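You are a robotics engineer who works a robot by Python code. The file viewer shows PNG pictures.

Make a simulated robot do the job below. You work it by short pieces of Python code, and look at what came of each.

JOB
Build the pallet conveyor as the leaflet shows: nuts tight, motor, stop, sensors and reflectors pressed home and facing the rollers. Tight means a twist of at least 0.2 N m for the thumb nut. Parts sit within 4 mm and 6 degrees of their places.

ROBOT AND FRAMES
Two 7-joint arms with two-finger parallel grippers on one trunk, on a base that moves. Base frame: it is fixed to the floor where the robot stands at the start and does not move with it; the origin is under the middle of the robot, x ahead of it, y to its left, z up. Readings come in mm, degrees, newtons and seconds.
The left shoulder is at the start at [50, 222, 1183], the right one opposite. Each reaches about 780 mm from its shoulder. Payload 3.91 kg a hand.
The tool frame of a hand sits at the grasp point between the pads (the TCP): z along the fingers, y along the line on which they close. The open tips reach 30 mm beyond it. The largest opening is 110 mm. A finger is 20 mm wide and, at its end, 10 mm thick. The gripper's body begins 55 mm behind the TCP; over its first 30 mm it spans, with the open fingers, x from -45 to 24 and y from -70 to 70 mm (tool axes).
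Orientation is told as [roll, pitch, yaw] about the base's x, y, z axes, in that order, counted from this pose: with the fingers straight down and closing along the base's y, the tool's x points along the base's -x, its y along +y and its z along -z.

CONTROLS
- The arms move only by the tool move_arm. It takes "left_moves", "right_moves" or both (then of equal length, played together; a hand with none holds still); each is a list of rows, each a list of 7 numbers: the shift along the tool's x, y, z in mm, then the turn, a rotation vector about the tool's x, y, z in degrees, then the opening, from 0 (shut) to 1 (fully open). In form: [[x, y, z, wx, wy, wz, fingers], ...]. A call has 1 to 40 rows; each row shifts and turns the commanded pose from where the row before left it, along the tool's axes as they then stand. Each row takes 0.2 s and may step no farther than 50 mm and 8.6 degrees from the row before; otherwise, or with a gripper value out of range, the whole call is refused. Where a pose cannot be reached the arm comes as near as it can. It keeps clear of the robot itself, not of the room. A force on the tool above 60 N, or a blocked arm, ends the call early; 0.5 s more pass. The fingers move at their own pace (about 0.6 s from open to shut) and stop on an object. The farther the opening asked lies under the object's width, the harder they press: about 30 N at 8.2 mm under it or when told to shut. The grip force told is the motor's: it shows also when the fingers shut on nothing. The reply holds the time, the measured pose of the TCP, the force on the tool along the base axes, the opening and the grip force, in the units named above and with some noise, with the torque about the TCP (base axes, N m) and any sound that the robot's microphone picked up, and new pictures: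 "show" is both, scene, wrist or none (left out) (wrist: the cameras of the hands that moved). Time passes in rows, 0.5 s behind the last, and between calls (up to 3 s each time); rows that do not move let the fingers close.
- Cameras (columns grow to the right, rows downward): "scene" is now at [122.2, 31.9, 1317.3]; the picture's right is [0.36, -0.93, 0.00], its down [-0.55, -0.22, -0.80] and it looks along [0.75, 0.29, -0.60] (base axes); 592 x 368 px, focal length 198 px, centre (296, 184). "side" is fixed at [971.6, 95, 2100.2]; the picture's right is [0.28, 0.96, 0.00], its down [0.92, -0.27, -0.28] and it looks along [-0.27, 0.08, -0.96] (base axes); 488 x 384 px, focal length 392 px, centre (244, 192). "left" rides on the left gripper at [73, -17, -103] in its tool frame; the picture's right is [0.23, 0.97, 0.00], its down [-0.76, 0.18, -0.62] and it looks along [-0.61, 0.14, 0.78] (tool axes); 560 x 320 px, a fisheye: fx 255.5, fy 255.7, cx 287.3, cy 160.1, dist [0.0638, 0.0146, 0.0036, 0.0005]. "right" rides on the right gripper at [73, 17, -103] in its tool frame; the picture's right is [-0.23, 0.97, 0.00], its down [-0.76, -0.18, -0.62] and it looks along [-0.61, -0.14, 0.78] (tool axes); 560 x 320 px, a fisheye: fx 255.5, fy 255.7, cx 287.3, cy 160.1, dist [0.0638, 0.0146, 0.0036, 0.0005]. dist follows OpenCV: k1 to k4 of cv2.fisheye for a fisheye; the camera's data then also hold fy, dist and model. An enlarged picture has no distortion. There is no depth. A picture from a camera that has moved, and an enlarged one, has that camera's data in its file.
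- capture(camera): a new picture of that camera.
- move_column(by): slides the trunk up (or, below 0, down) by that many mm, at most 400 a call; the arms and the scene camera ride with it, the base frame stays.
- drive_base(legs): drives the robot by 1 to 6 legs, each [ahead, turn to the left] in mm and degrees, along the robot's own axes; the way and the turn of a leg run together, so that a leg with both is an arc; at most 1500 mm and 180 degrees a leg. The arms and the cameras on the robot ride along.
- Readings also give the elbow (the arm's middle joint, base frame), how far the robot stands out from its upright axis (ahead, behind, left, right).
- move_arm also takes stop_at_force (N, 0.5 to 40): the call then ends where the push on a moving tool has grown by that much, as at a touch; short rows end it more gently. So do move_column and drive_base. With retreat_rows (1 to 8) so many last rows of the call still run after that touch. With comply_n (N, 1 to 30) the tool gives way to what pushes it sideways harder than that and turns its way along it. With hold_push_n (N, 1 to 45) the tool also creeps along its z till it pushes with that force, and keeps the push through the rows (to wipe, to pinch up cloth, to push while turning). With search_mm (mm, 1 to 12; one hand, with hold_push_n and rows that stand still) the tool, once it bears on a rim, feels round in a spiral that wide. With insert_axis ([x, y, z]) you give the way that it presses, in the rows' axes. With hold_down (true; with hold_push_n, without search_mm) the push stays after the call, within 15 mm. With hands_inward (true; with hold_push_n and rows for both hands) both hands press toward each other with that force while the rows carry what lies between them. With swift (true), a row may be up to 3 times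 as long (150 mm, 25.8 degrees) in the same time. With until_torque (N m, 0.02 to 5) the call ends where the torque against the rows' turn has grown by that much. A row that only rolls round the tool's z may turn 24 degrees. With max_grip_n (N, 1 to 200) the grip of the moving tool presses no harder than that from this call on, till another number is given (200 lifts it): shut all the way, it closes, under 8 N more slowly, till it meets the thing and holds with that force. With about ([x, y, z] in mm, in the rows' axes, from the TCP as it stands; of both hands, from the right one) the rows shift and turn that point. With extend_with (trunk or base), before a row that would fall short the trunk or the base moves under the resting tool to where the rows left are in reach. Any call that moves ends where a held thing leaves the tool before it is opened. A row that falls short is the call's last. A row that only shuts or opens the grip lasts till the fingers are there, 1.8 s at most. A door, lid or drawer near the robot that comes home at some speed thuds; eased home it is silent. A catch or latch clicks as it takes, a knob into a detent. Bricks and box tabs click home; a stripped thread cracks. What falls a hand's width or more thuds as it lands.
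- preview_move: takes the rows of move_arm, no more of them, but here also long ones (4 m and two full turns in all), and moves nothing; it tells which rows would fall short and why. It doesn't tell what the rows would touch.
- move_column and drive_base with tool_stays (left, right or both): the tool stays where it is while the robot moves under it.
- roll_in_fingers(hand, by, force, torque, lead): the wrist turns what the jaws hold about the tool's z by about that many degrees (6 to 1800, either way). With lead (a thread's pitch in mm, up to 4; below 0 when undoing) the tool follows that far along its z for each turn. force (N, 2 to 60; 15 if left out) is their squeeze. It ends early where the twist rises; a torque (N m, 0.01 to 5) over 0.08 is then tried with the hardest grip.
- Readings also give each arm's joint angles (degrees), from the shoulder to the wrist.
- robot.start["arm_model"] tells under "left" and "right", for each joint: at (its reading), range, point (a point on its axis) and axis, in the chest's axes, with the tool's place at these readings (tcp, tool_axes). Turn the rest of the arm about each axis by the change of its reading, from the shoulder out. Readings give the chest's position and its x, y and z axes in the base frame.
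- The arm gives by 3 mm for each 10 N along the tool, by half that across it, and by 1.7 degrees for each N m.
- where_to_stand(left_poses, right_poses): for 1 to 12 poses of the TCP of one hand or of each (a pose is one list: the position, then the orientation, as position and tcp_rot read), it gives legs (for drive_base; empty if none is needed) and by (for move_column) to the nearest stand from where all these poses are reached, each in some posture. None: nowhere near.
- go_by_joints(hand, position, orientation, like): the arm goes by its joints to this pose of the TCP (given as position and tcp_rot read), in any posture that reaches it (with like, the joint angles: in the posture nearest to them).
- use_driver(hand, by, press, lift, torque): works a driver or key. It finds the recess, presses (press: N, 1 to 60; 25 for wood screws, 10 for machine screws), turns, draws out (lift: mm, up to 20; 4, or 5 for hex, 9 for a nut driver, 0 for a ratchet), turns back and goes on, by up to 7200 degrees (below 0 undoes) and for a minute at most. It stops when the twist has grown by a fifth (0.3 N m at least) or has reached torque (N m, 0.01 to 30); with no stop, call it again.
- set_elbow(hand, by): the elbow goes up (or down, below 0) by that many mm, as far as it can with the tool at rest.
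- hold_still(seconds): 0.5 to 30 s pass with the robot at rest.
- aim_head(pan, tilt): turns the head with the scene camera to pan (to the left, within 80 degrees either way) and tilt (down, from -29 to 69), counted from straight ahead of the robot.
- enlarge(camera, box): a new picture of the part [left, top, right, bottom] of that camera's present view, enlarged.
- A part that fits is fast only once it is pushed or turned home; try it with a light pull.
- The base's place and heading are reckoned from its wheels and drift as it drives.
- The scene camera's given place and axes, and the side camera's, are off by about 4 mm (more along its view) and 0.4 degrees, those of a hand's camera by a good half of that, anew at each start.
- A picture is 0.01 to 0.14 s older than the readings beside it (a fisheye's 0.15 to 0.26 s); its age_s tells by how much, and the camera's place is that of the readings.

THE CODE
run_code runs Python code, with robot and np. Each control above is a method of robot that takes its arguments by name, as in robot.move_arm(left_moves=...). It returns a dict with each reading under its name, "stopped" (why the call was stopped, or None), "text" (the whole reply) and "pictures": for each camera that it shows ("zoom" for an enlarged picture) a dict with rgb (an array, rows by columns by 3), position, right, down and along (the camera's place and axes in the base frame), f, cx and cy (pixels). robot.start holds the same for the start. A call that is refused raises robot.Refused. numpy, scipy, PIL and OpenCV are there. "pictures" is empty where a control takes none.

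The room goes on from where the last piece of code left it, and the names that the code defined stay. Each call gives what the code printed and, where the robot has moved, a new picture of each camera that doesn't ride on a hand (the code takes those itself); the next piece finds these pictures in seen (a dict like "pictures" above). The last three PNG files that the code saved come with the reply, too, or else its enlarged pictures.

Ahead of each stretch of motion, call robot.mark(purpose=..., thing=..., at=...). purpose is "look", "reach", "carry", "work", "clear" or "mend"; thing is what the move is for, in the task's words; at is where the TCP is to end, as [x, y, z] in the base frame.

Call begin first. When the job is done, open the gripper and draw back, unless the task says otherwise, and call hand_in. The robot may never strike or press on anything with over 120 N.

Request:
begin()

```text
The code runs in /workdir/runs/start0.
time: 0.0
left_position: [347.6, 205.1, 1210.7]
left_tcp_rot: [-0.1, 0.0, 0.0]
left_ft_force: [0.2, 0.2, 0.0]
left_torque: [-0.01, 0.01, 0.0]
left_finger_gap: 109.7
left_finger_force: 0.1
left_joint angles: [113.1, 50.1, -73.8, 110.1, -62.0, 115.2, -111.4]
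left_elbow: [237.9, 436.5, 1267.9]
right_position: [321.4, -115.5, 1139.5]
right_tcp_rot: [0.0, 0.0, 0.0]
right_ft_force: [-1.1, 0.1, -0.3]
right_torque: [-0.01, -0.01, -0.01]
right_finger_gap: 110.1
right_finger_force: 0.0
right_joint angles: [91.9, 33.9, -60.6, 120.3, -72.0, 115.1, -89.1]
right_elbow: [305.6, -373.3, 1204.8]
trunk travel left (down, up): [-425.0, 57.0]
robot x, y, heading: [-1.6, 2.4, 0.0]
stands out: [392.0, 293.0, 505.0, 443.0]
chest position: [0.0, 0.1, 1183.5]
chest axes: [[1.0, 0.0, 0.0], [0.0, 1.0, 0.0], [0.0, 0.0, 1.0]]
head pan, tilt: [21.2, 36.5]
at 0 s; pictures: scene, side
```

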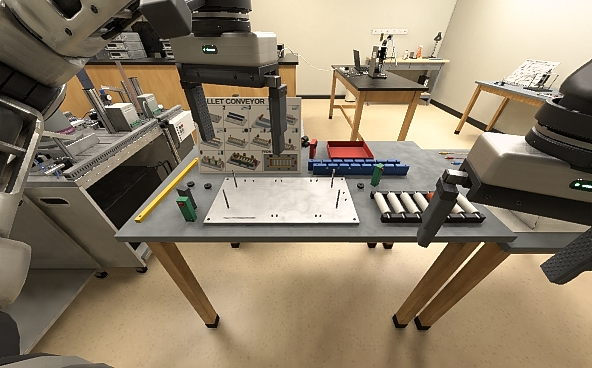

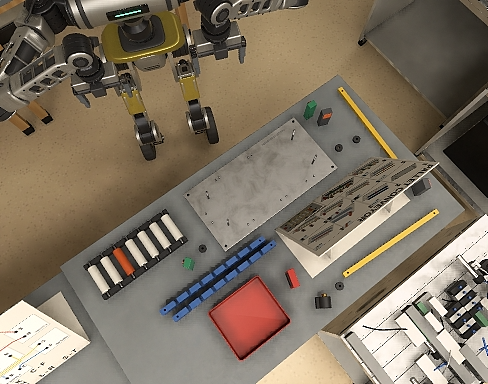

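```python
print(robot.start.keys())
print(robot.start['text'])
print(robot.start['arm_model'])
r=robot.enlarge(camera='scene', box=[196,90,308,180])
print(r['text'])
from PIL import Image
Image.fromarray(r['pictures']['zoom']['rgb']).save('leaf.png')
print({k:v for k,v in r['pictures']['zoom'].items() if k!='rgb'}, r['pictures']['zoom']['rgb'].shape)
```

```text
dict_keys(['stopped', 'text', 'time', 'left_position', 'left_tcp_rot', 'left_ft_force', 'left_torque', 'left_finger_gap', 'left_finger_force', 'left_joint angles', 'left_elbow', 'right_position', 'right_tcp_rot', 'right_ft_force', 'right_torque', 'right_finger_gap', 'right_finger_force', 'right_joint angles', 'right_elbow', 'trunk travel left (down, up)', 'robot x, y, heading', 'stands out', 'chest position', 'chest axes', 'head pan, tilt', 'pictures', 'arm_model'])
time: 0.0
left_position: [347.6, 205.1, 1210.7]
left_tcp_rot: [-0.1, 0.0, 0.0]
left_ft_force: [0.2, 0.2, 0.0]
left_torque: [-0.01, 0.01, 0.0]
left_finger_gap: 109.7
left_finger_force: 0.1
left_joint angles: [113.1, 50.1, -73.8, 110.1, -62.0, 115.2, -111.4]
left_elbow: [237.9, 436.5, 1267.9]
right_position: [321.4, -115.5, 1139.5]
right_tcp_rot: [0.0, 0.0, 0.0]
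right_ft_force: [-1.1, 0.1, -0.3]
right_torque: [-0.01, -0.01, -0.01]
right_finger_gap: 110.1
right_finger_force: 0.0
right_joint angles: [91.9, 33.9, -60.6, 120.3, -72.0, 115.1, -89.1]
right_elbow: [305.6, -373.3, 1204.8]
trunk travel left (down, up): [-425.0, 57.0]
robot x, y, heading: [-1.6, 2.4, 0.0]
stands out: [392.0, 293.0, 505.0, 443.0]
chest position: [0.0, 0.1, 1183.5]
chest axes: [[1.0, 0.0, 0.0], [0.0, 1.0, 0.0], [0.0, 0.0, 1.0]]
head pan, tilt: [21.2, 36.5]
{'left': {'at': [113.1, 50.09, -73.77, 110.12, -62.0, 115.16, -111.39], 'range': [[-66.0, 170.0], [-23.0, 147.0], [-147.0, 147.0], [2.0, 144.0], [-164.0, 164.0], [-115.0, 115.0], [-172.0, 172.0]], 'point': [[50.0, 157.8, 0.0], [50.0, 222.2, 0.0], [102.7, 290.7, 22.5], [237.0, 438.2, 85.8], [282.4, 370.7, 133.6], [347.0, 205.8, 217.0], [347.0, 205.7, 162.0]], 'axis': [[0.0, -1.0, 0.0], [-0.3924, 0.0, 0.9198], [-0.5902, -0.767, -0.2517], [0.5739, -0.1793, -0.799], [-0.33, 0.8423, -0.4261], [0.9312, 0.3645, -0.0006], [0.0002, 0.0012, 1.0]], 'slides': [False, False, False, False, False, False, False], 'tcp': [347.0, 205.5, 27.0], 'tool_axes': [[-1.0, 0.0002, 0.0002], [0.0002, 1.0, -0.0012], [-0.0002, -0.0012, -1.0]]}, 'right': {'at': [91.94, 33.9, -60.6, 120.3, -72.0, 115.06, -89.14], 'range': [[-66.0, 170.0], [-23.0, 147.0], [-147.0, 147.0], [2.0, 144.0], [-164.0, 164.0], [-115.0, 115.0], [-172.0, 172.0]], 'point': [[50.0, -157.8, 0.0], [50.0, -222.2, 0.0], [124.1, -272.0, 2.5], [306.2, -373.8, 18.5], [324.1, -292.6, 63.1], [321.4, -115.2, 146.1], [321.4, -115.2, 91.1]], 'axis': [[0.0, -1.0, 0.0], [0.0338, 0.0, -0.9994], [0.8295, -0.5578, 0.0281], [-0.3031, -0.4075, 0.8614], [-0.0136, 0.9057, 0.4236], [-0.9999, -0.0149, -0.0001], [0.0001, 0.0, -1.0]], 'slides': [False, False, False, False, False, False, False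], 'tcp': [321.4, -115.2, -43.9], 'tool_axes': [[-1.0, 0.0001, -0.0001], [0.0001, 1.0, 0.0], [0.0001, 0.0, -1.0]]}}
4.09 times; it has an f, cx and cy of its own
{'position': array([ 122.2,   31.9, 1317.3]), 'right': array([ 0.3621, -0.9321,  0.    ]), 'down': array([-0.5549, -0.2155, -0.8035]), 'along': array([ 0.749 ,  0.291 , -0.5953]), 'f': 810.7, 'cx': 475.9, 'cy': 384.4, 'age_s': 0.119} (368, 592, 3)
at 0 s; pictures: leaf.png
```

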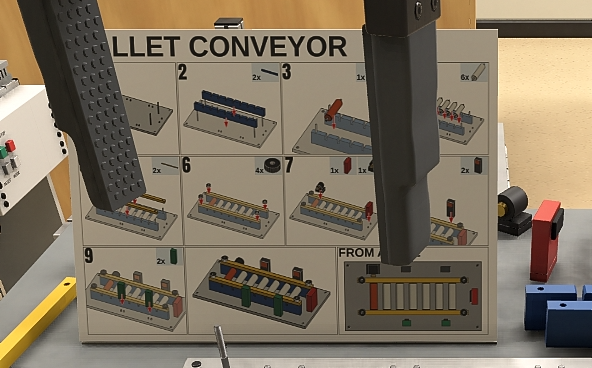

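```python
import numpy as np, cv2
from PIL import Image
def cap(cam):
    return robot.capture(camera=cam)['pictures'][cam]
def zoom(cam, box):
    return robot.enlarge(camera=cam, box=[int(b) for b in box])['pictures']['zoom']
def save(p,name,s=1):
    im = p['rgb'] if isinstance(p,dict) else p
    if s!=1: im=cv2.resize(im,None,fx=s,fy=s,interpolation=cv2.INTER_CUBIC)
    Image.fromarray(im).save(name)
L=cap('left');R=cap('right')
save(L,'l.png',2);save(R,'r.png',2)
print({k:v for k,v in L.items() if k!='rgb'})
print({k:v for k,v in R.items() if k!='rgb'})
```

```text
{'position': array([ 274. ,  189. , 1312.8]), 'right': array([-2.275e-01,  9.738e-01, -7.000e-04]), 'down': array([0.7625, 0.1786, 0.6219]), 'along': array([ 0.6057,  0.1408, -0.7831]), 'f': 255.5, 'cx': 287.3, 'cy': 160.1, 'fy': 255.7, 'dist': array([0.0638, 0.0146, 0.0036, 0.0005]), 'model': 'fisheye', 'age_s': 0.173}
{'position': array([ 248.5,  -97.5, 1241.2]), 'right': array([ 2.271e-01,  9.739e-01, -2.000e-04]), 'down': array([ 0.7614, -0.1774,  0.6236]), 'along': array([ 0.6073, -0.1418, -0.7818]), 'f': 255.5, 'cx': 287.3, 'cy': 160.1, 'fy': 255.7, 'dist': array([0.0638, 0.0146, 0.0036, 0.0005]), 'model': 'fisheye', 'age_s': 0.182}
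at 0 s; pictures: l.png, r.png
```

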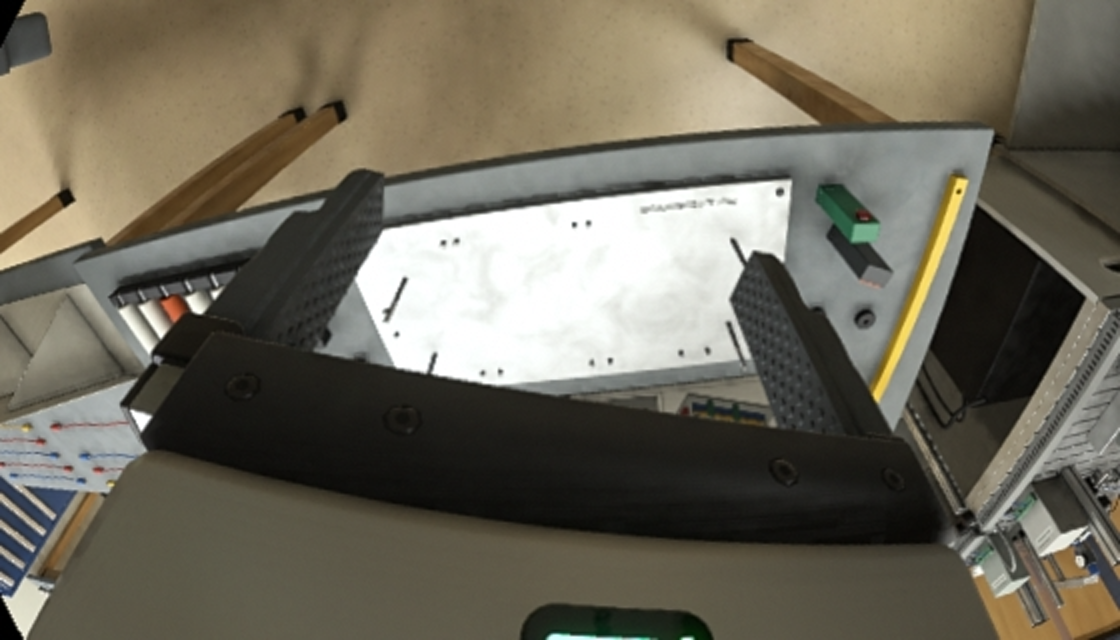

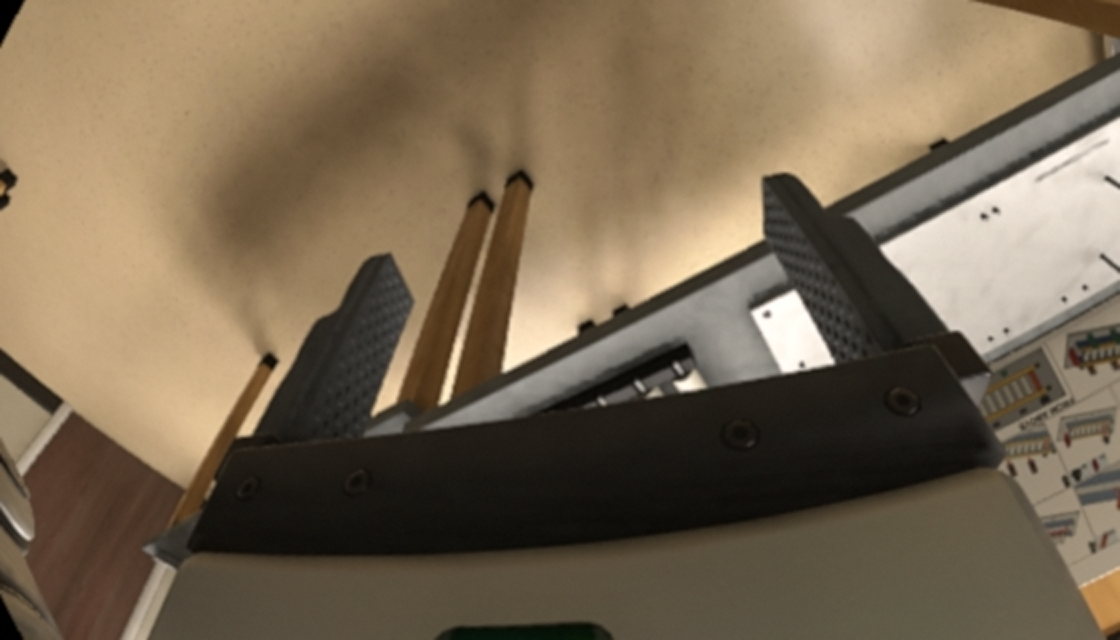

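```python
a=zoom('scene',[200,100,256,140]); save(a,'a.png',2)
b=zoom('scene',[246,100,302,140]); save(b,'b.png',2)
c=zoom('scene',[198,135,302,176]); save(c,'c.png',2)
```

```text
at 0 s; pictures: a.png, b.png, c.png
```

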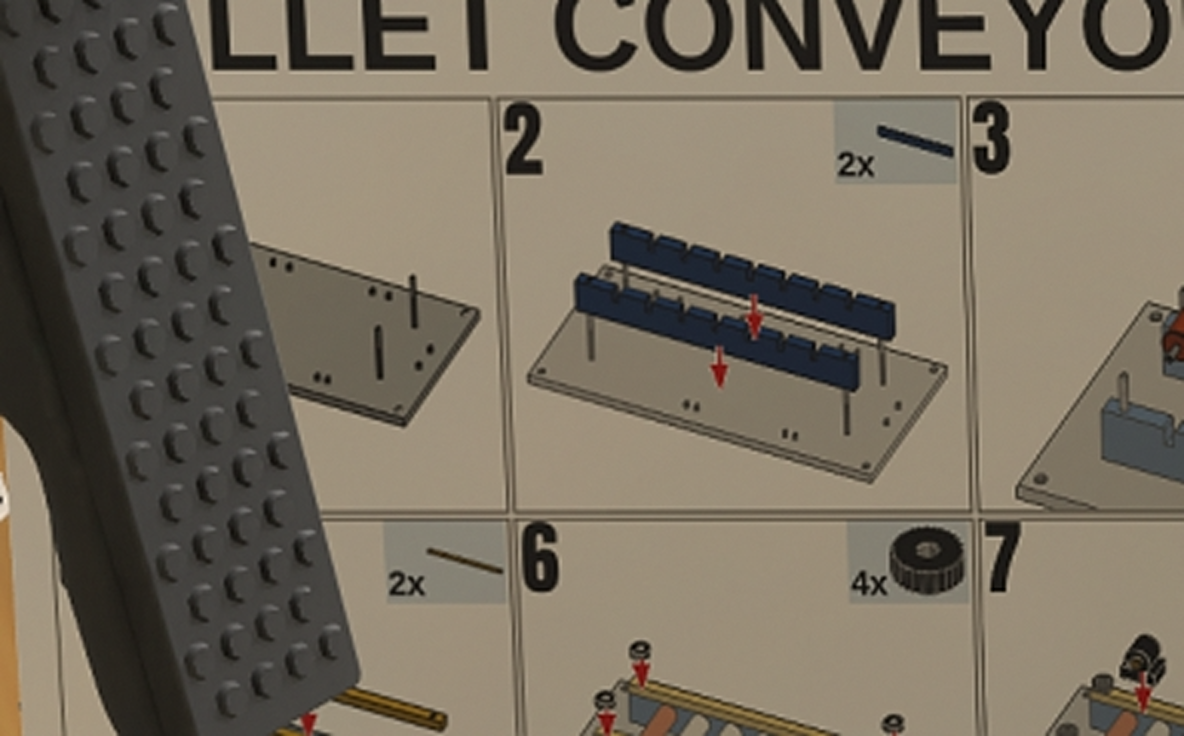

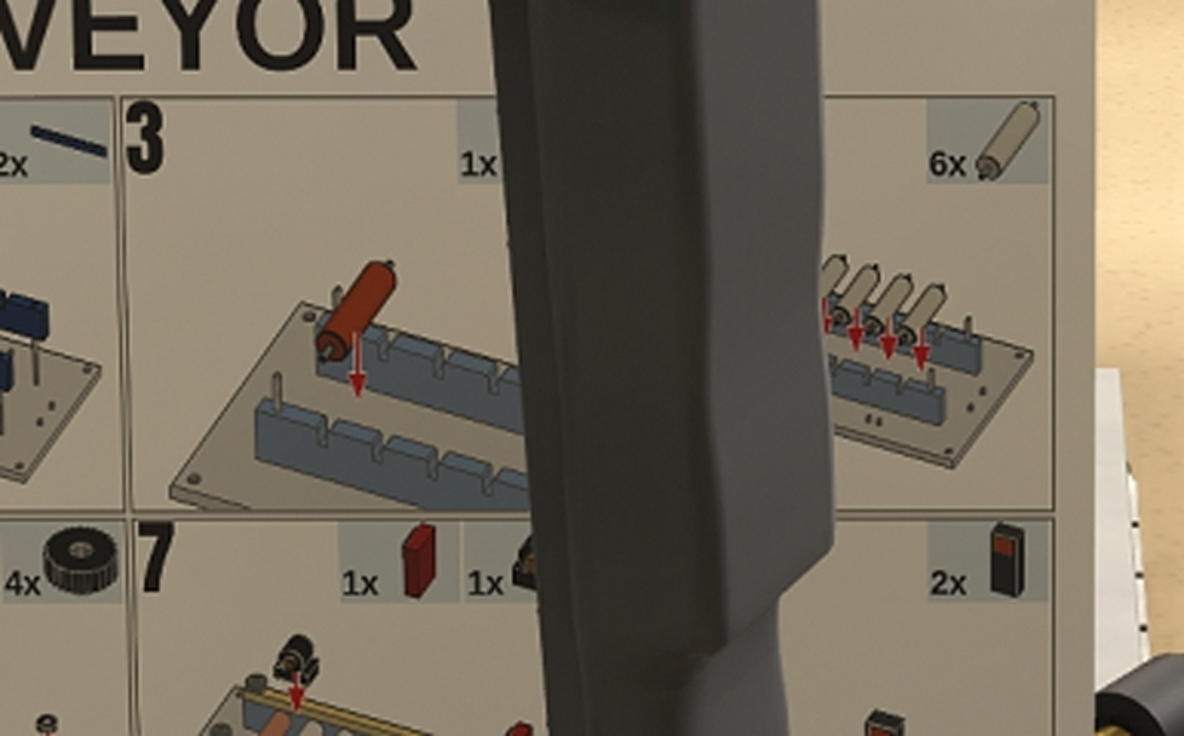

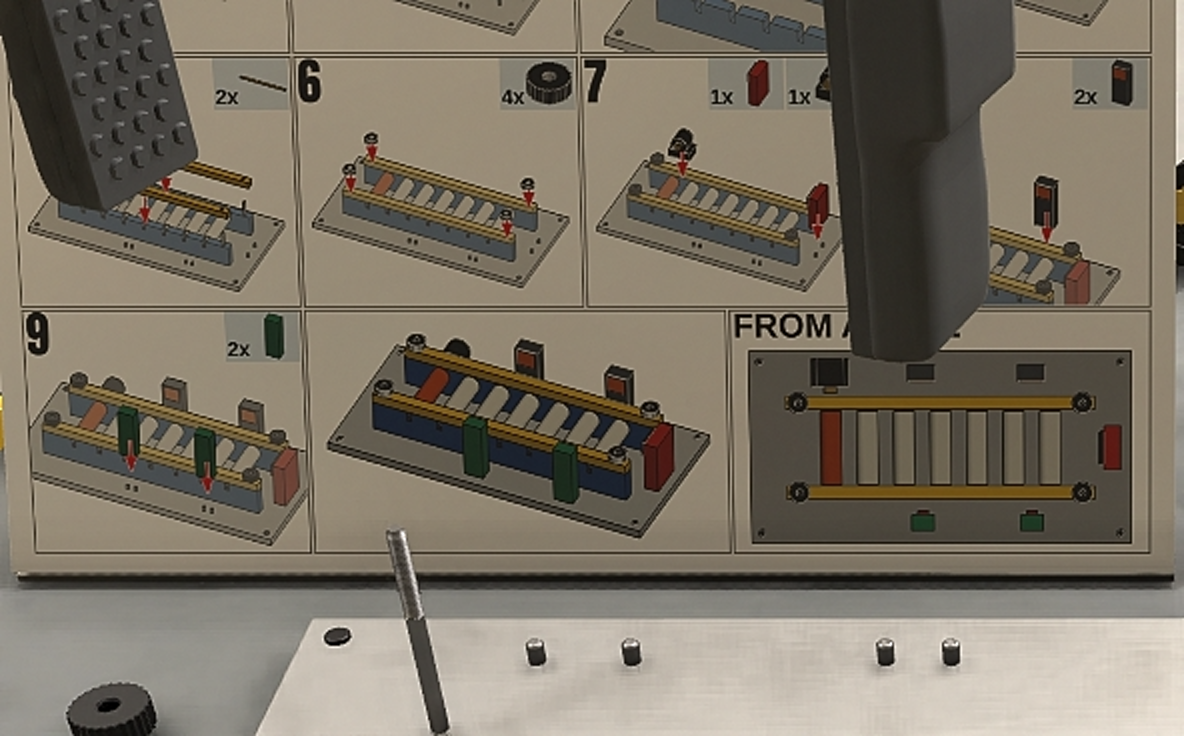

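```python
a=zoom('side',[60,180,310,380]); save(a,'a.png',2)
b=zoom('side',[270,70,470,230]); save(b,'b.png',2)
c=zoom('side',[260,170,460,330]); save(c,'c.png',2)
```

```text
at 0 s; pictures: a.png, b.png, c.png
```

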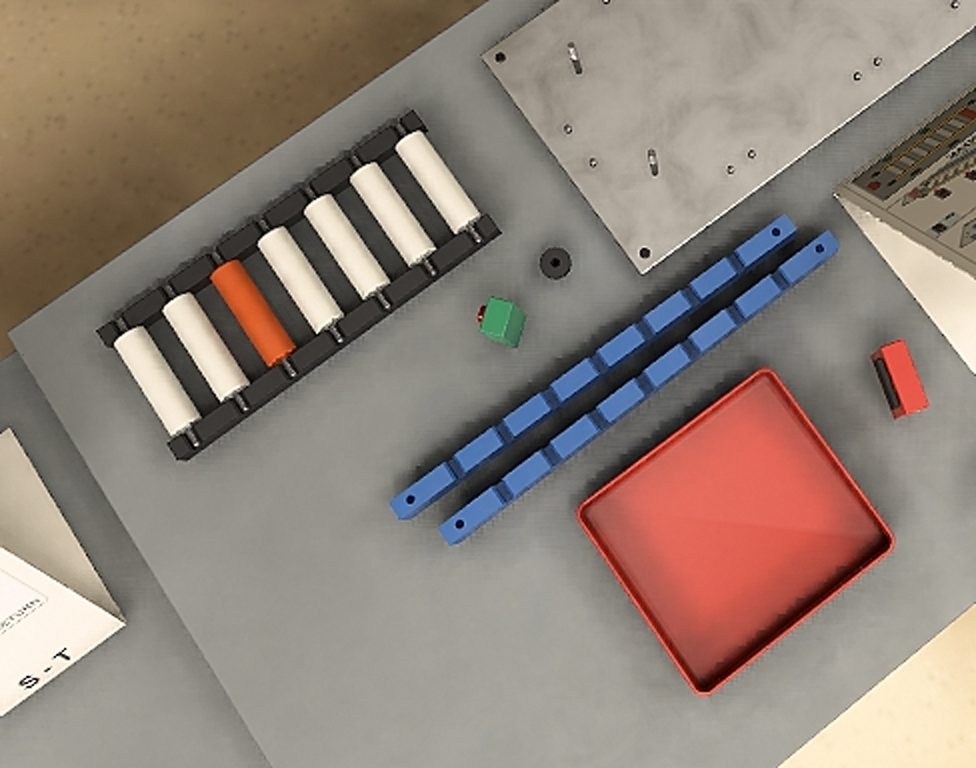

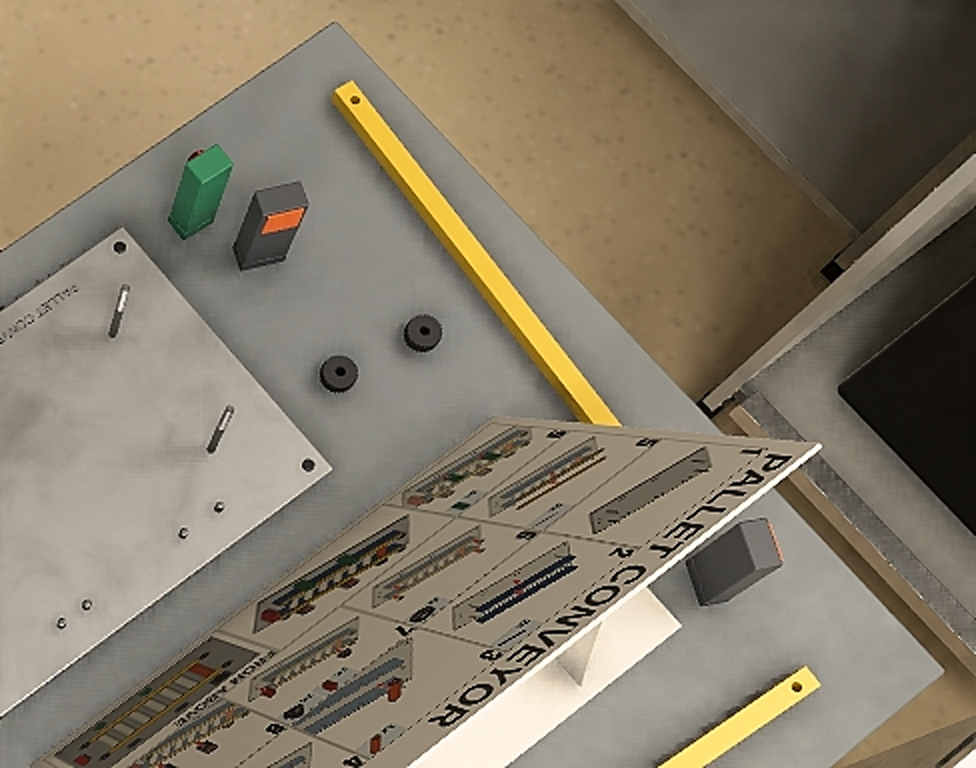

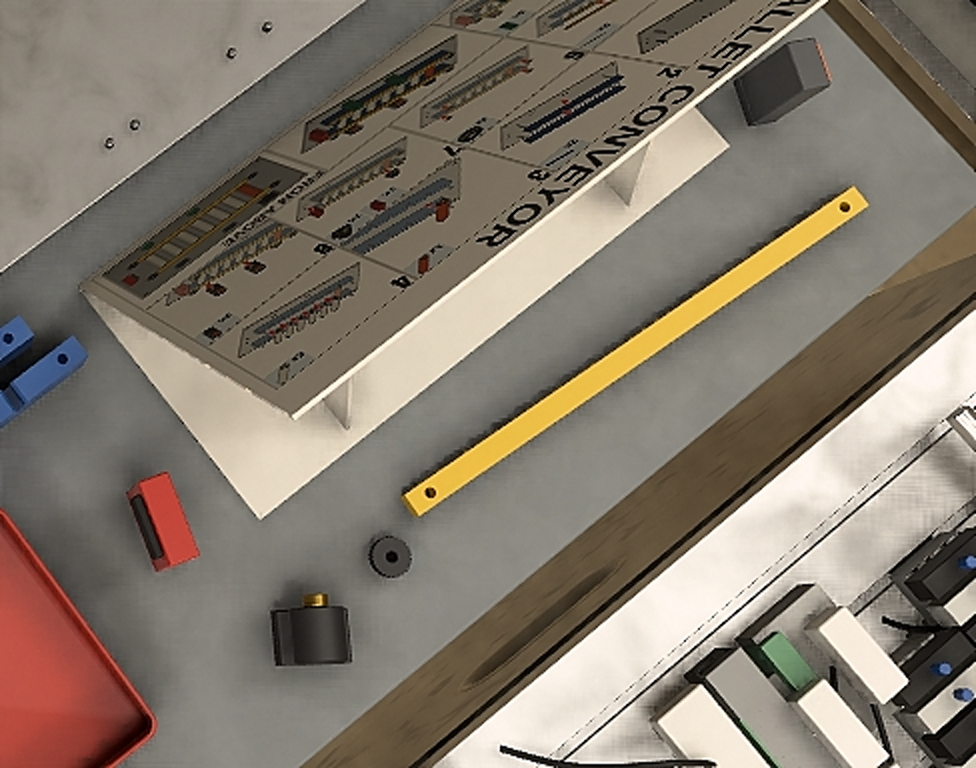

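```python
def ray(p,u,v):
    fy=p.get('fy',p['f'])
    x=(u-p['cx'])/p['f']; y=(v-p['cy'])/fy
    if p.get('model')=='fisheye':
        td=np.hypot(x,y); k=p['dist']; t=td
        for i in range(20):
            t2=t*t; f=t*(1+k[0]*t2+k[1]*t2**2+k[2]*t2**3+k[3]*t2**4)-td
            df=1+3*k[0]*t2+5*k[1]*t2**2+7*k[2]*t2**3+9*k[3]*t2**4
            t-=f/df
        s=np.sin(t)/td if td>1e-9 else 1
        d=x*s*p['right']+y*s*p['down']+np.cos(t)*p['along']
    else:
        d=x*p['right']+y*p['down']+p['along']
    return np.array(p['position'],float), d/np.linalg.norm(d)
def proj(p,X):
    X=np.asarray(X,float); d=X-p['position']
    x=d@p['right'];y=d@p['down'];z=d@p['along']
    fy=p.get('fy',p['f'])
    if p.get('model')=='fisheye':
        r=np.hypot(x,y); t=np.arctan2(r,z); k=p['dist'];t2=t*t
        td=t*(1+k[0]*t2+k[1]*t2**2+k[2]*t2**3+k[3]*t2**4)
        return np.stack([p['cx']+p['f']*td*x/r, p['cy']+fy*td*y/r],-1)
    return np.stack([p['cx']+p['f']*x/z,p['cy']+fy*y/z],-1)
def onz(p,u,v,z):
    o,d=ray(p,u,v); return o+d*(z-o[2])/d[2]
def tri(rays):
    A=np.zeros((3,3));b=np.zeros(3)
    for o,d in rays:
        M=np.eye(3)-np.outer(d,d);A+=M;b+=M@o
    X=np.linalg.solve(A,b)
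    return X,[float(np.linalg.norm(np.cross(X-o,d))) for o,d in rays]
np.set_printoptions(precision=2,suppress=True,linewidth=160)
sA=zoom('scene',[195,160,290,230]); save(sA,'a.png',2)
sB=zoom('scene',[280,160,375,230]); save(sB,'b.png',2)
dA=zoom('side',[180,110,345,255]); save(dA,'c.png',2)
for p in (sA,sB,dA): print({k:v for k,v in p.items() if k!='rgb'},p['rgb'].shape)
```

```text
{'position': array([ 122.2,   31.9, 1317.3]), 'right': array([ 0.36, -0.93,  0.  ]), 'down': array([-0.55, -0.22, -0.8 ]), 'along': array([ 0.75,  0.29, -0.6 ]), 'f': 1042.3, 'cx': 577.3, 'cy': 126.2, 'age_s': 0.119} (368, 592, 3)
{'position': array([ 122.2,   31.9, 1317.3]), 'right': array([ 0.36, -0.93,  0.  ]), 'down': array([-0.55, -0.22, -0.8 ]), 'along': array([ 0.75,  0.29, -0.6 ]), 'f': 1042.3, 'cx': 130.4, 'cy': 126.2, 'age_s': 0.119} (368, 592, 3)
{'position': array([ 971.6,   95. , 2100.2]), 'right': array([0.28, 0.96, 0.  ]), 'down': array([ 0.92, -0.27, -0.28]), 'along': array([-0.27,  0.08, -0.96]), 'f': 1038.6, 'cx': 195.0, 'cy': 217.2, 'age_s': 0.138} (384, 488, 3)
at 0 s; pictures: a.png, b.png, c.png
```

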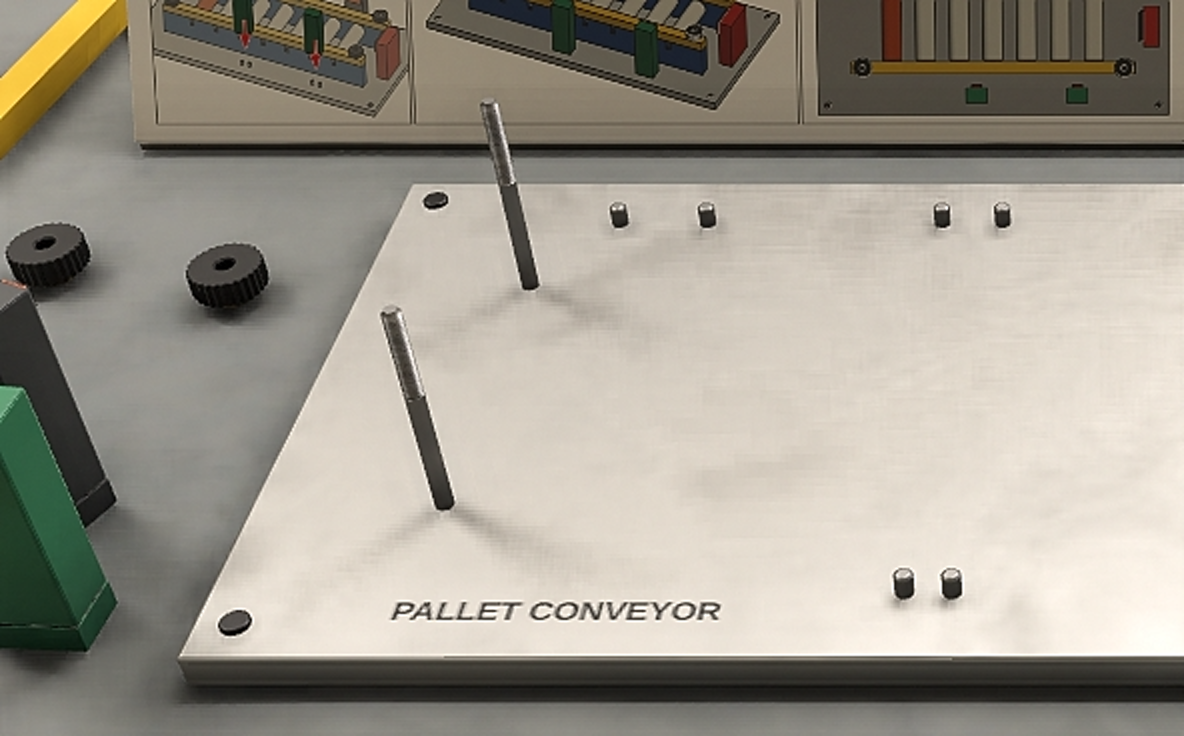

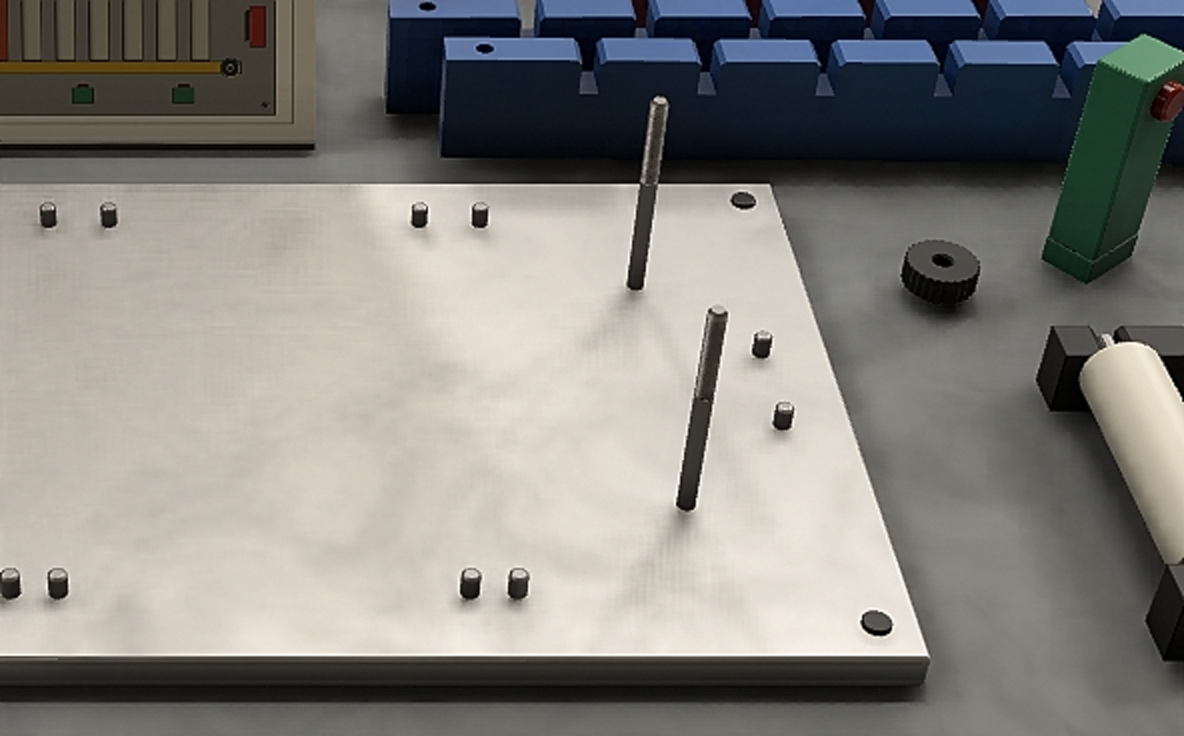

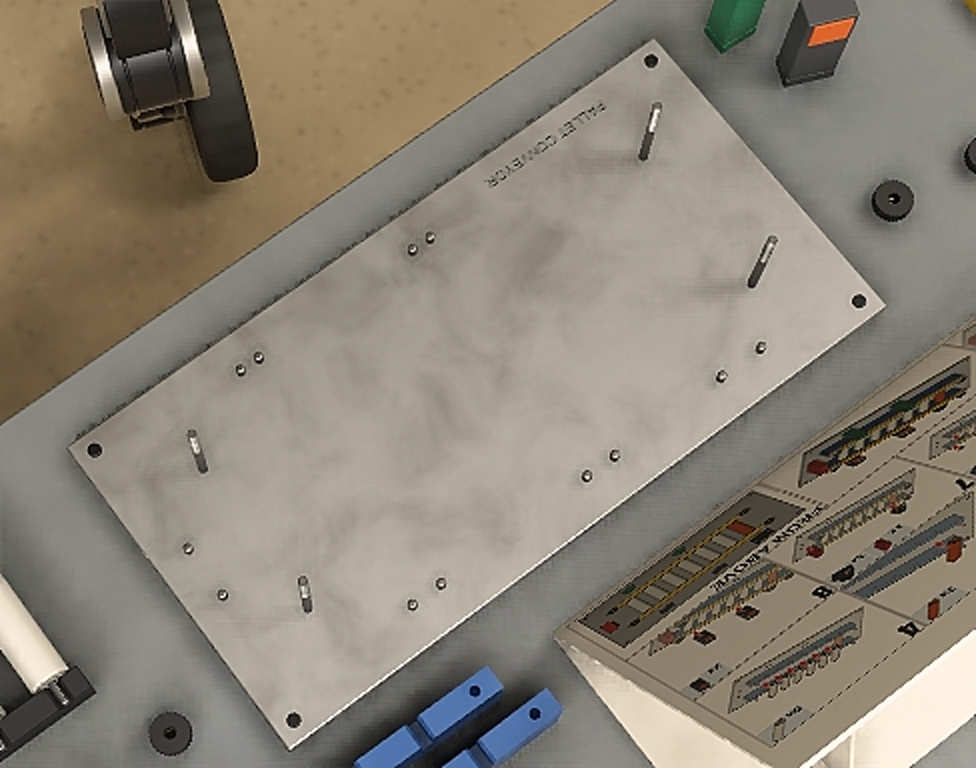

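```python
def R2(p,u,v,s=2): return ray(p,u/s,v/s)
pts={
'cNL':[(sA,179,657),(dA,654,39)],
'cFL':[(sA,413,184),(dA,886,306)],
'cFR':[(sB,770,184),(dA,290,748)],
'cNR':[(sB,929,657),(dA,68,448)],
'bNL':[(sA,235,621),(dA,651,61)],
'bFL':[(sA,435,200),(dA,859,301)],
'bFR':[(sB,743,200),(dA,293,720)],
'bNR':[(sB,877,622),(dA,95,450)],
'sNLtop':[(sA,390,311),(dA,657,106)],
'sFLtop':[(sA,488,102),(dA,772,240)],
'sFRtop':[(sB,660,101),(dA,303,580)],
'sNRtop':[(sB,717,311),(dA,192,434)],
'sNLb':[(sA,445,505),(dA,644,156)],
'sFLb':[(sA,530,286),(dA,753,284)],
'sFRb':[(sB,635,286),(dA,308,608)],
'sNRb':[(sB,686,505),(dA,203,469)],
'm1':[(sA,618,207),(dA,761,347)],
'm2':[(sA,706,207),(dA,721,376)],
'r1a':[(sA,941,207),(dA,615,455)],
'r1b':[(sA,1002,207),(dA,587,476)],
'r2a':[(sB,420,207),(dA,441,583)],
'r2b':[(sB,480,207),(dA,413,605)],
'st_f':[(sB,763,336),(dA,223,594)],
'st_n':[(sB,785,407),(dA,188,548)],
'g1a':[(sA,903,574),(dA,430,237)],
'g1b':[(sA,951,574),(dA,412,249)],
'g2a':[(sB,471,574),(dA,259,357)],
'g2b':[(sB,519,574),(dA,241,369)],
}
P0={}
for k,v in pts.items():
    X,e=tri([R2(*a) for a in v]); P0[k]=X; print(k,X,np.round(e,1))
```

```text
cNL [410.11 444.07 860.17] [4.2 4.2]
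cFL [629.72 525.79 864.96] [5.4 5.4]
cFR [795.31  86.2  869.79] [1.1 1.1]
cNR [577.82   2.62 865.31] [0.6 0.6]
bNL [425.81 436.53 862.58] [4.2 4.2]
bFL [622.28 509.97 866.48] [5.3 5.3]
bFR [779.92  92.98 870.65] [1.7 1.7]
bNR [584.38  18.51 867.21] [0.5 0.5]
sNLtop [489.41 409.64 939.74] [4.4 4.4]
sFLtop [592.42 448.09 941.79] [5.1 5.1]
sFRtop [716.57 119.5  945.65] [1.1 1.1]
sNRtop [614.61  80.5  942.92] [0.5 0.5]
sNLb [489.32 410.28 862.46] [3.4 3.4]
sFLb [592.7  449.15 864.28] [4.2 4.2]
sFRb [716.88 119.44 868.05] [1.2 1.2]
sNRb [614.53  80.2  866.02] [0.4 0.4]
m1 [636.05 438.42 872.73] [4.8 4.8]
m2 [647.33 408.1  873.14] [4.6 4.6]
r1a [678.07 328.24 873.65] [3.7 3.7]
r1b [686.1  307.48 873.75] [3.5 3.5]
r2a [725.84 201.32 875.14] [2.3 2.3]
r2b [734.07 181.1  874.96] [2.1 2.1]
st_f [695.82  72.01 875.12] [0.6 0.6]
st_n [662.35  58.9  874.55] [0.5 0.5]
g1a [507.86 259.69 869.92] [2.4 2.4]
g1b [512.69 246.27 870.31] [2.3 2.3]
g2a [555.97 132.67 871.59] [0.7 0.7]
g2b [560.62 119.56 872.09] [0.4 0.4]
at 0 s; pictures: none, as the robot has not moved
```

```python
side=robot.start['pictures']['side']; scene0=robot.start['pictures']['scene']
yaw0=np.radians(21.0)
Ux=np.array([np.cos(yaw0),np.sin(yaw0),0]);Vy=np.array([-np.sin(yaw0),np.cos(yaw0),0])
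def T(X): return np.array([X@Ux,X@Vy,X[2]])
for k,X in P0.items(): print(k,T(X))
for nm,(u,v) in dict(tabNL=(338,74),tabNR=(62,265),tabFL=(463,206),tabFmid=(322,326)).items(): print(nm,T(onz(side,u,v,857)))
for nm,(u,v) in dict(tabNL=(115,236),tabNR=(516,236)).items(): print(nm,T(onz(scene0,u,v,857)))
# orthophoto
def ortho(p,z,u0,u1,v0,v1,s=1.0):
    uu,vv=np.meshgrid(np.arange(u1,u0,-1/s),np.arange(v1,v0,-1/s),indexing='ij')
    X=uu[...,None]*Ux+vv[...,None]*Vy+np.array([0,0,z])
    q=proj(p,X).astype(np.float32)-0.5
    return cv2.remap(p['rgb'],q[...,0],q[...,1],cv2.INTER_CUBIC)
def mosaic(cam,boxes,z,u0,u1,v0,v1,s):
    out=None
    for b in boxes:
        p=zoom(cam,b); o=ortho(p,z,u0,u1,v0,v1,s)
        m=ortho(dict(p,rgb=np.full(p['rgb'].shape,255,np.uint8)),z,u0,u1,v0,v1,s)[...,0]>250
        if out is None: out=np.zeros_like(o)
        out[m]=o[m]
    return out
boxes=[[x,y,x+163,y+128] for x in (0,155,320) for y in (0,120,250)]
o=mosaic('side',boxes,857,0,1500,-800,700,0.8)
for u in range(0,1501,100):
    cv2.line(o,(0,int((1500-u)*.8)),(15,int((1500-u)*.8)),(255,255,0),1);cv2.putText(o,str(u),(18,int((1500-u)*.8)+4),0,0.4,(255,255,0))
for v in range(-800,701,100):
    cv2.line(o,(int((700-v)*.8),0),(int((700-v)*.8),15),(255,255,0),1);cv2.putText(o,str(v),(int((700-v)*.8)-10,28),0,0.4,(255,255,0))
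save(o,'a.png')
```

```text
cNL [542.01 267.6  860.17]
cFL [776.32 265.19 864.96]
cFR [ 773.38 -204.54  869.79]
cNR [ 540.38 -204.63  865.31]
bNL [553.96 254.94 862.58]
bFL [763.7  253.09 866.48]
bFR [ 761.44 -192.69  870.65]
bNR [ 552.2  -192.14  867.21]
sNLtop [603.7  207.05 939.74]
sFLtop [713.65 206.02 941.79]
sFRtop [ 711.8  -145.24  945.65]
sNRtop [ 602.64 -145.11  942.92]
sNLb [603.85 207.67 862.46]
sFLb [714.3  206.92 864.28]
sFRb [ 712.07 -145.4   868.05]
sNRb [ 602.46 -145.35  866.02]
m1 [750.91 181.36 872.73]
m2 [750.58 149.01 873.14]
r1a [750.67  63.44 873.65]
r1b [750.72  41.18 873.75]
r2a [749.78 -72.17 875.14]
r2b [750.21 -93.99 874.96]
st_f [ 675.41 -182.14  875.12]
st_n [ 639.46 -182.38  874.55]
g1a [567.19  60.44 869.92]
g1b [566.89  46.18 870.31]
g2a [566.59 -75.38 871.59]
g2b [566.23 -89.29 872.09]
tabNL [505.39 501.46 857.  ]
tabNR [ 495.81 -636.71  857.  ]
tabFL [1124.88  500.76  857.  ]
tabFmid [1127.83 -107.4   857.  ]
tabNL [493.17 508.74 857.  ]
tabNR [ 497.81 -646.06  857.  ]
at 0 s; pictures: a.png
```

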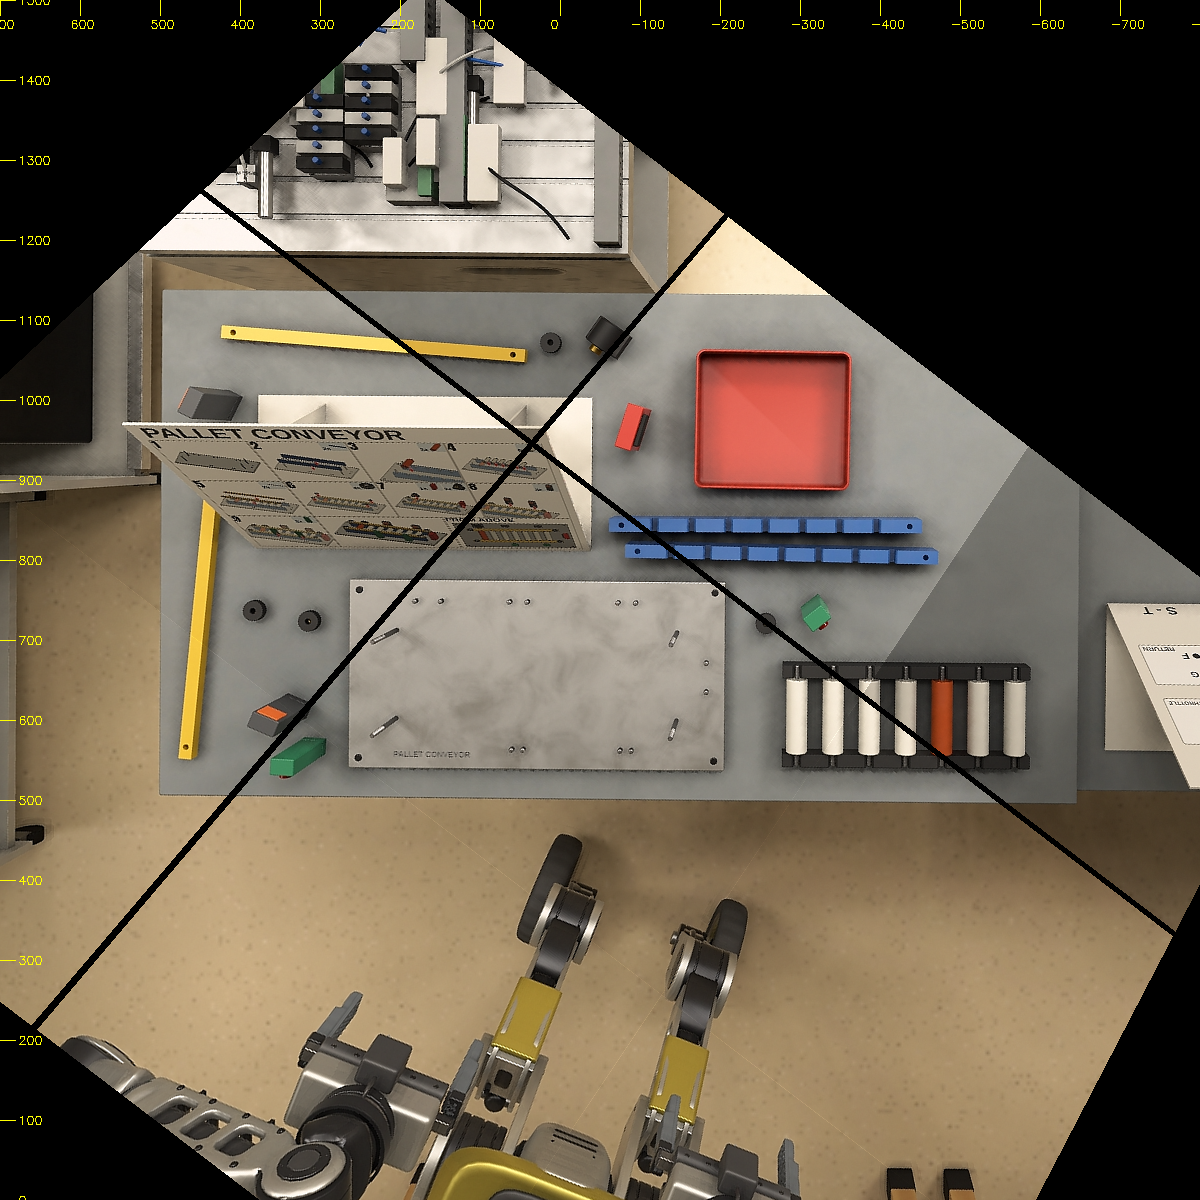

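```python
a=zoom('scene',[0,40,200,290]); save(a,'a.png',2)
b=zoom('scene',[270,110,420,205]); save(b,'b.png',2)
c=zoom('scene',[110,130,230,245]); save(c,'c.png',2)
for u,v in [(101,277),(140,272),(212,327),(400,327),(423,329),(235,247),(372,247),(387,248)]:
    print((u,v),T(onz(scene0,u,v,0)))
dB=zoom('side',[260,170,460,330]); dC=zoom('side',[270,70,470,230])
lf=zoom('scene',[196,90,308,180])
X,e=tri([R2(dB,295,415),R2(lf,497,29,1)]);print('top right',T(X),e)
X,e=tri([R2(dB,82,290),R2(lf,497,342,1)]);print('bot right',T(X),e)
X,e=tri([R2(dC,497,418),R2(lf,78,342,1)]);print('bot left',T(X),e)
```

```text
(101, 277) [ 830.71 1321.37    0.  ]
(140, 272) [ 867.58 1077.71    0.  ]
(212, 327) [543.3  462.75   0.  ]
(400, 327) [ 547.57 -600.33    0.  ]
(423, 329) [ 538.51 -725.5     0.  ]
(235, 247) [1075.17  466.27    0.  ]
(372, 247) [1079.46 -603.65    0.  ]
(387, 248) [1070.78 -717.46    0.  ]
top right [ 960.66  -34.77 1125.73] [3.7941769530108864, 3.794176953010777]
bot right [816.34 -34.99 858.86] [2.2789740877029696, 2.278974087702859]
bot left [815.84 388.6  856.26] [7.1786651043040886, 7.178665104304015]
at 0 s; pictures: a.png, b.png, c.png
```

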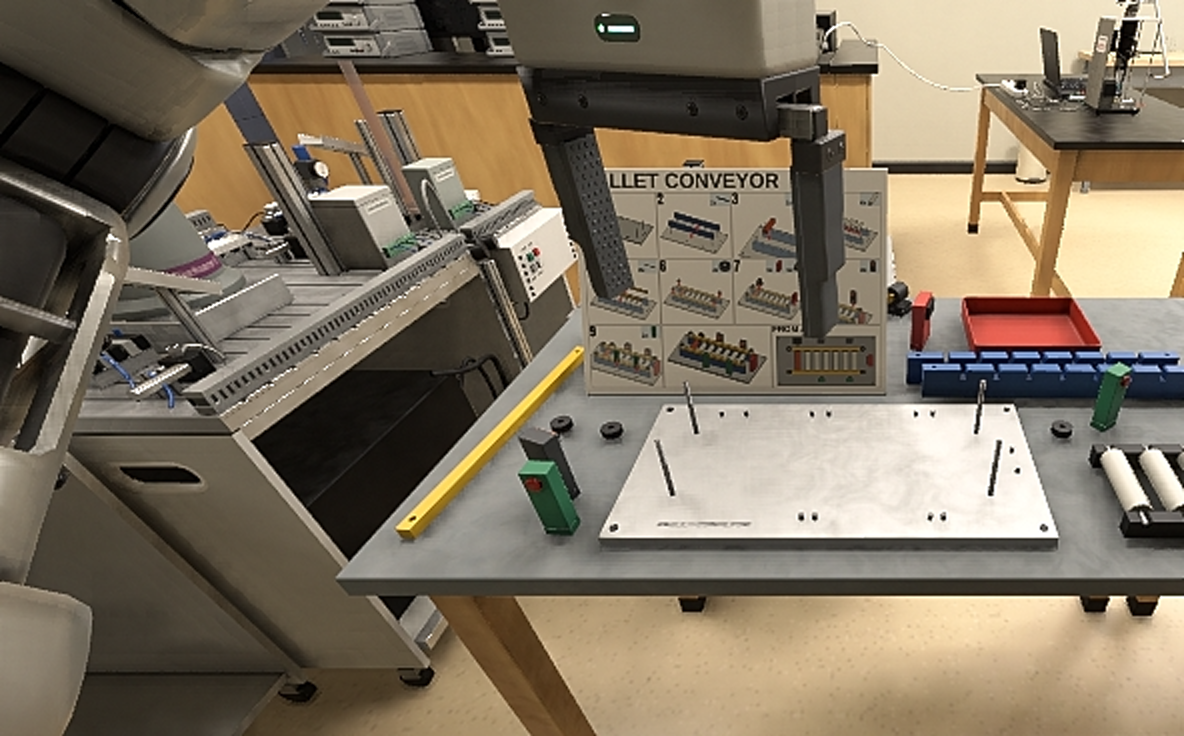

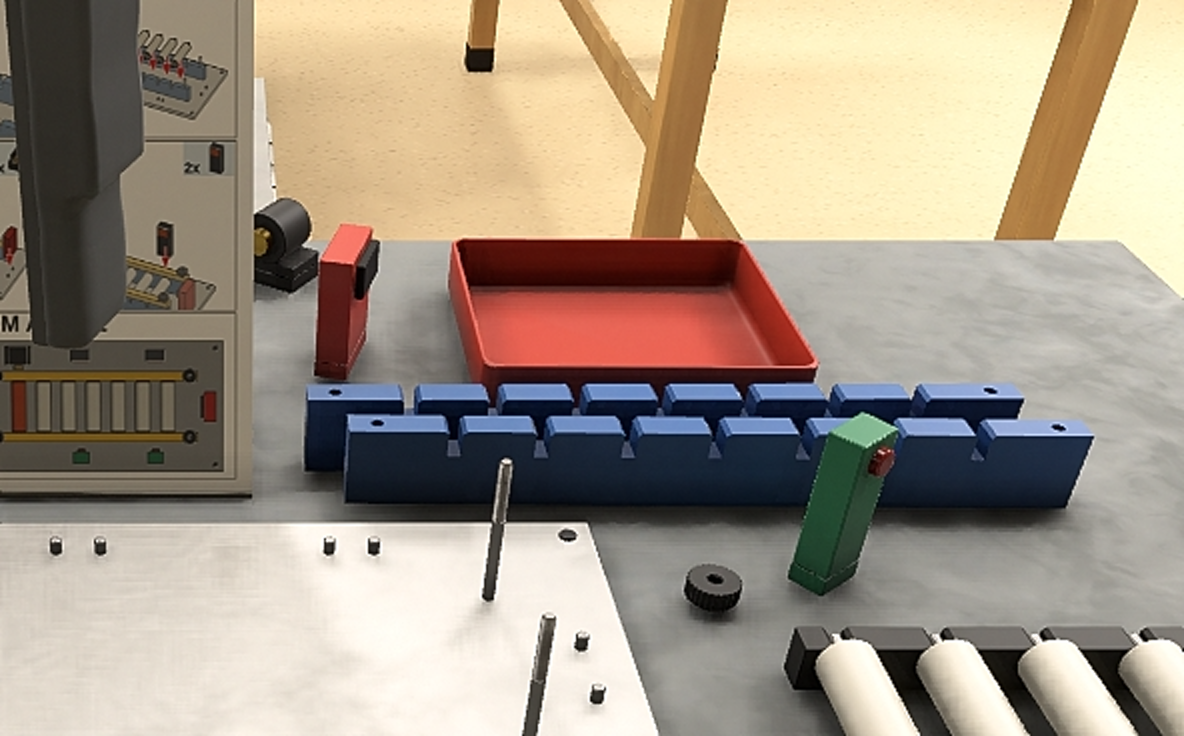

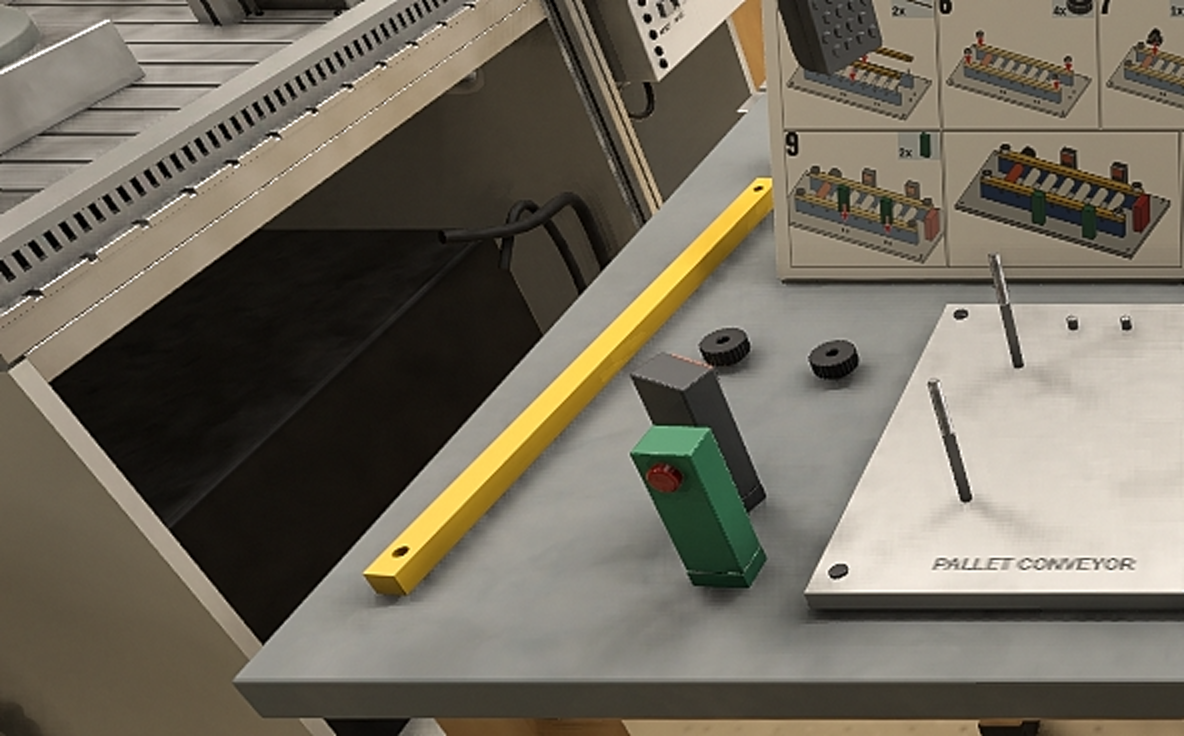

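```python
a=zoom('side',[0,0,300,180]); save(a,'a.png',2)
b=zoom('side',[288,0,488,200]); save(b,'b.png',2)
c=zoom('scene',[0,184,296,368]); save(c,'c.png',2)
```

```text
at 0 s; pictures: a.png, b.png, c.png
```

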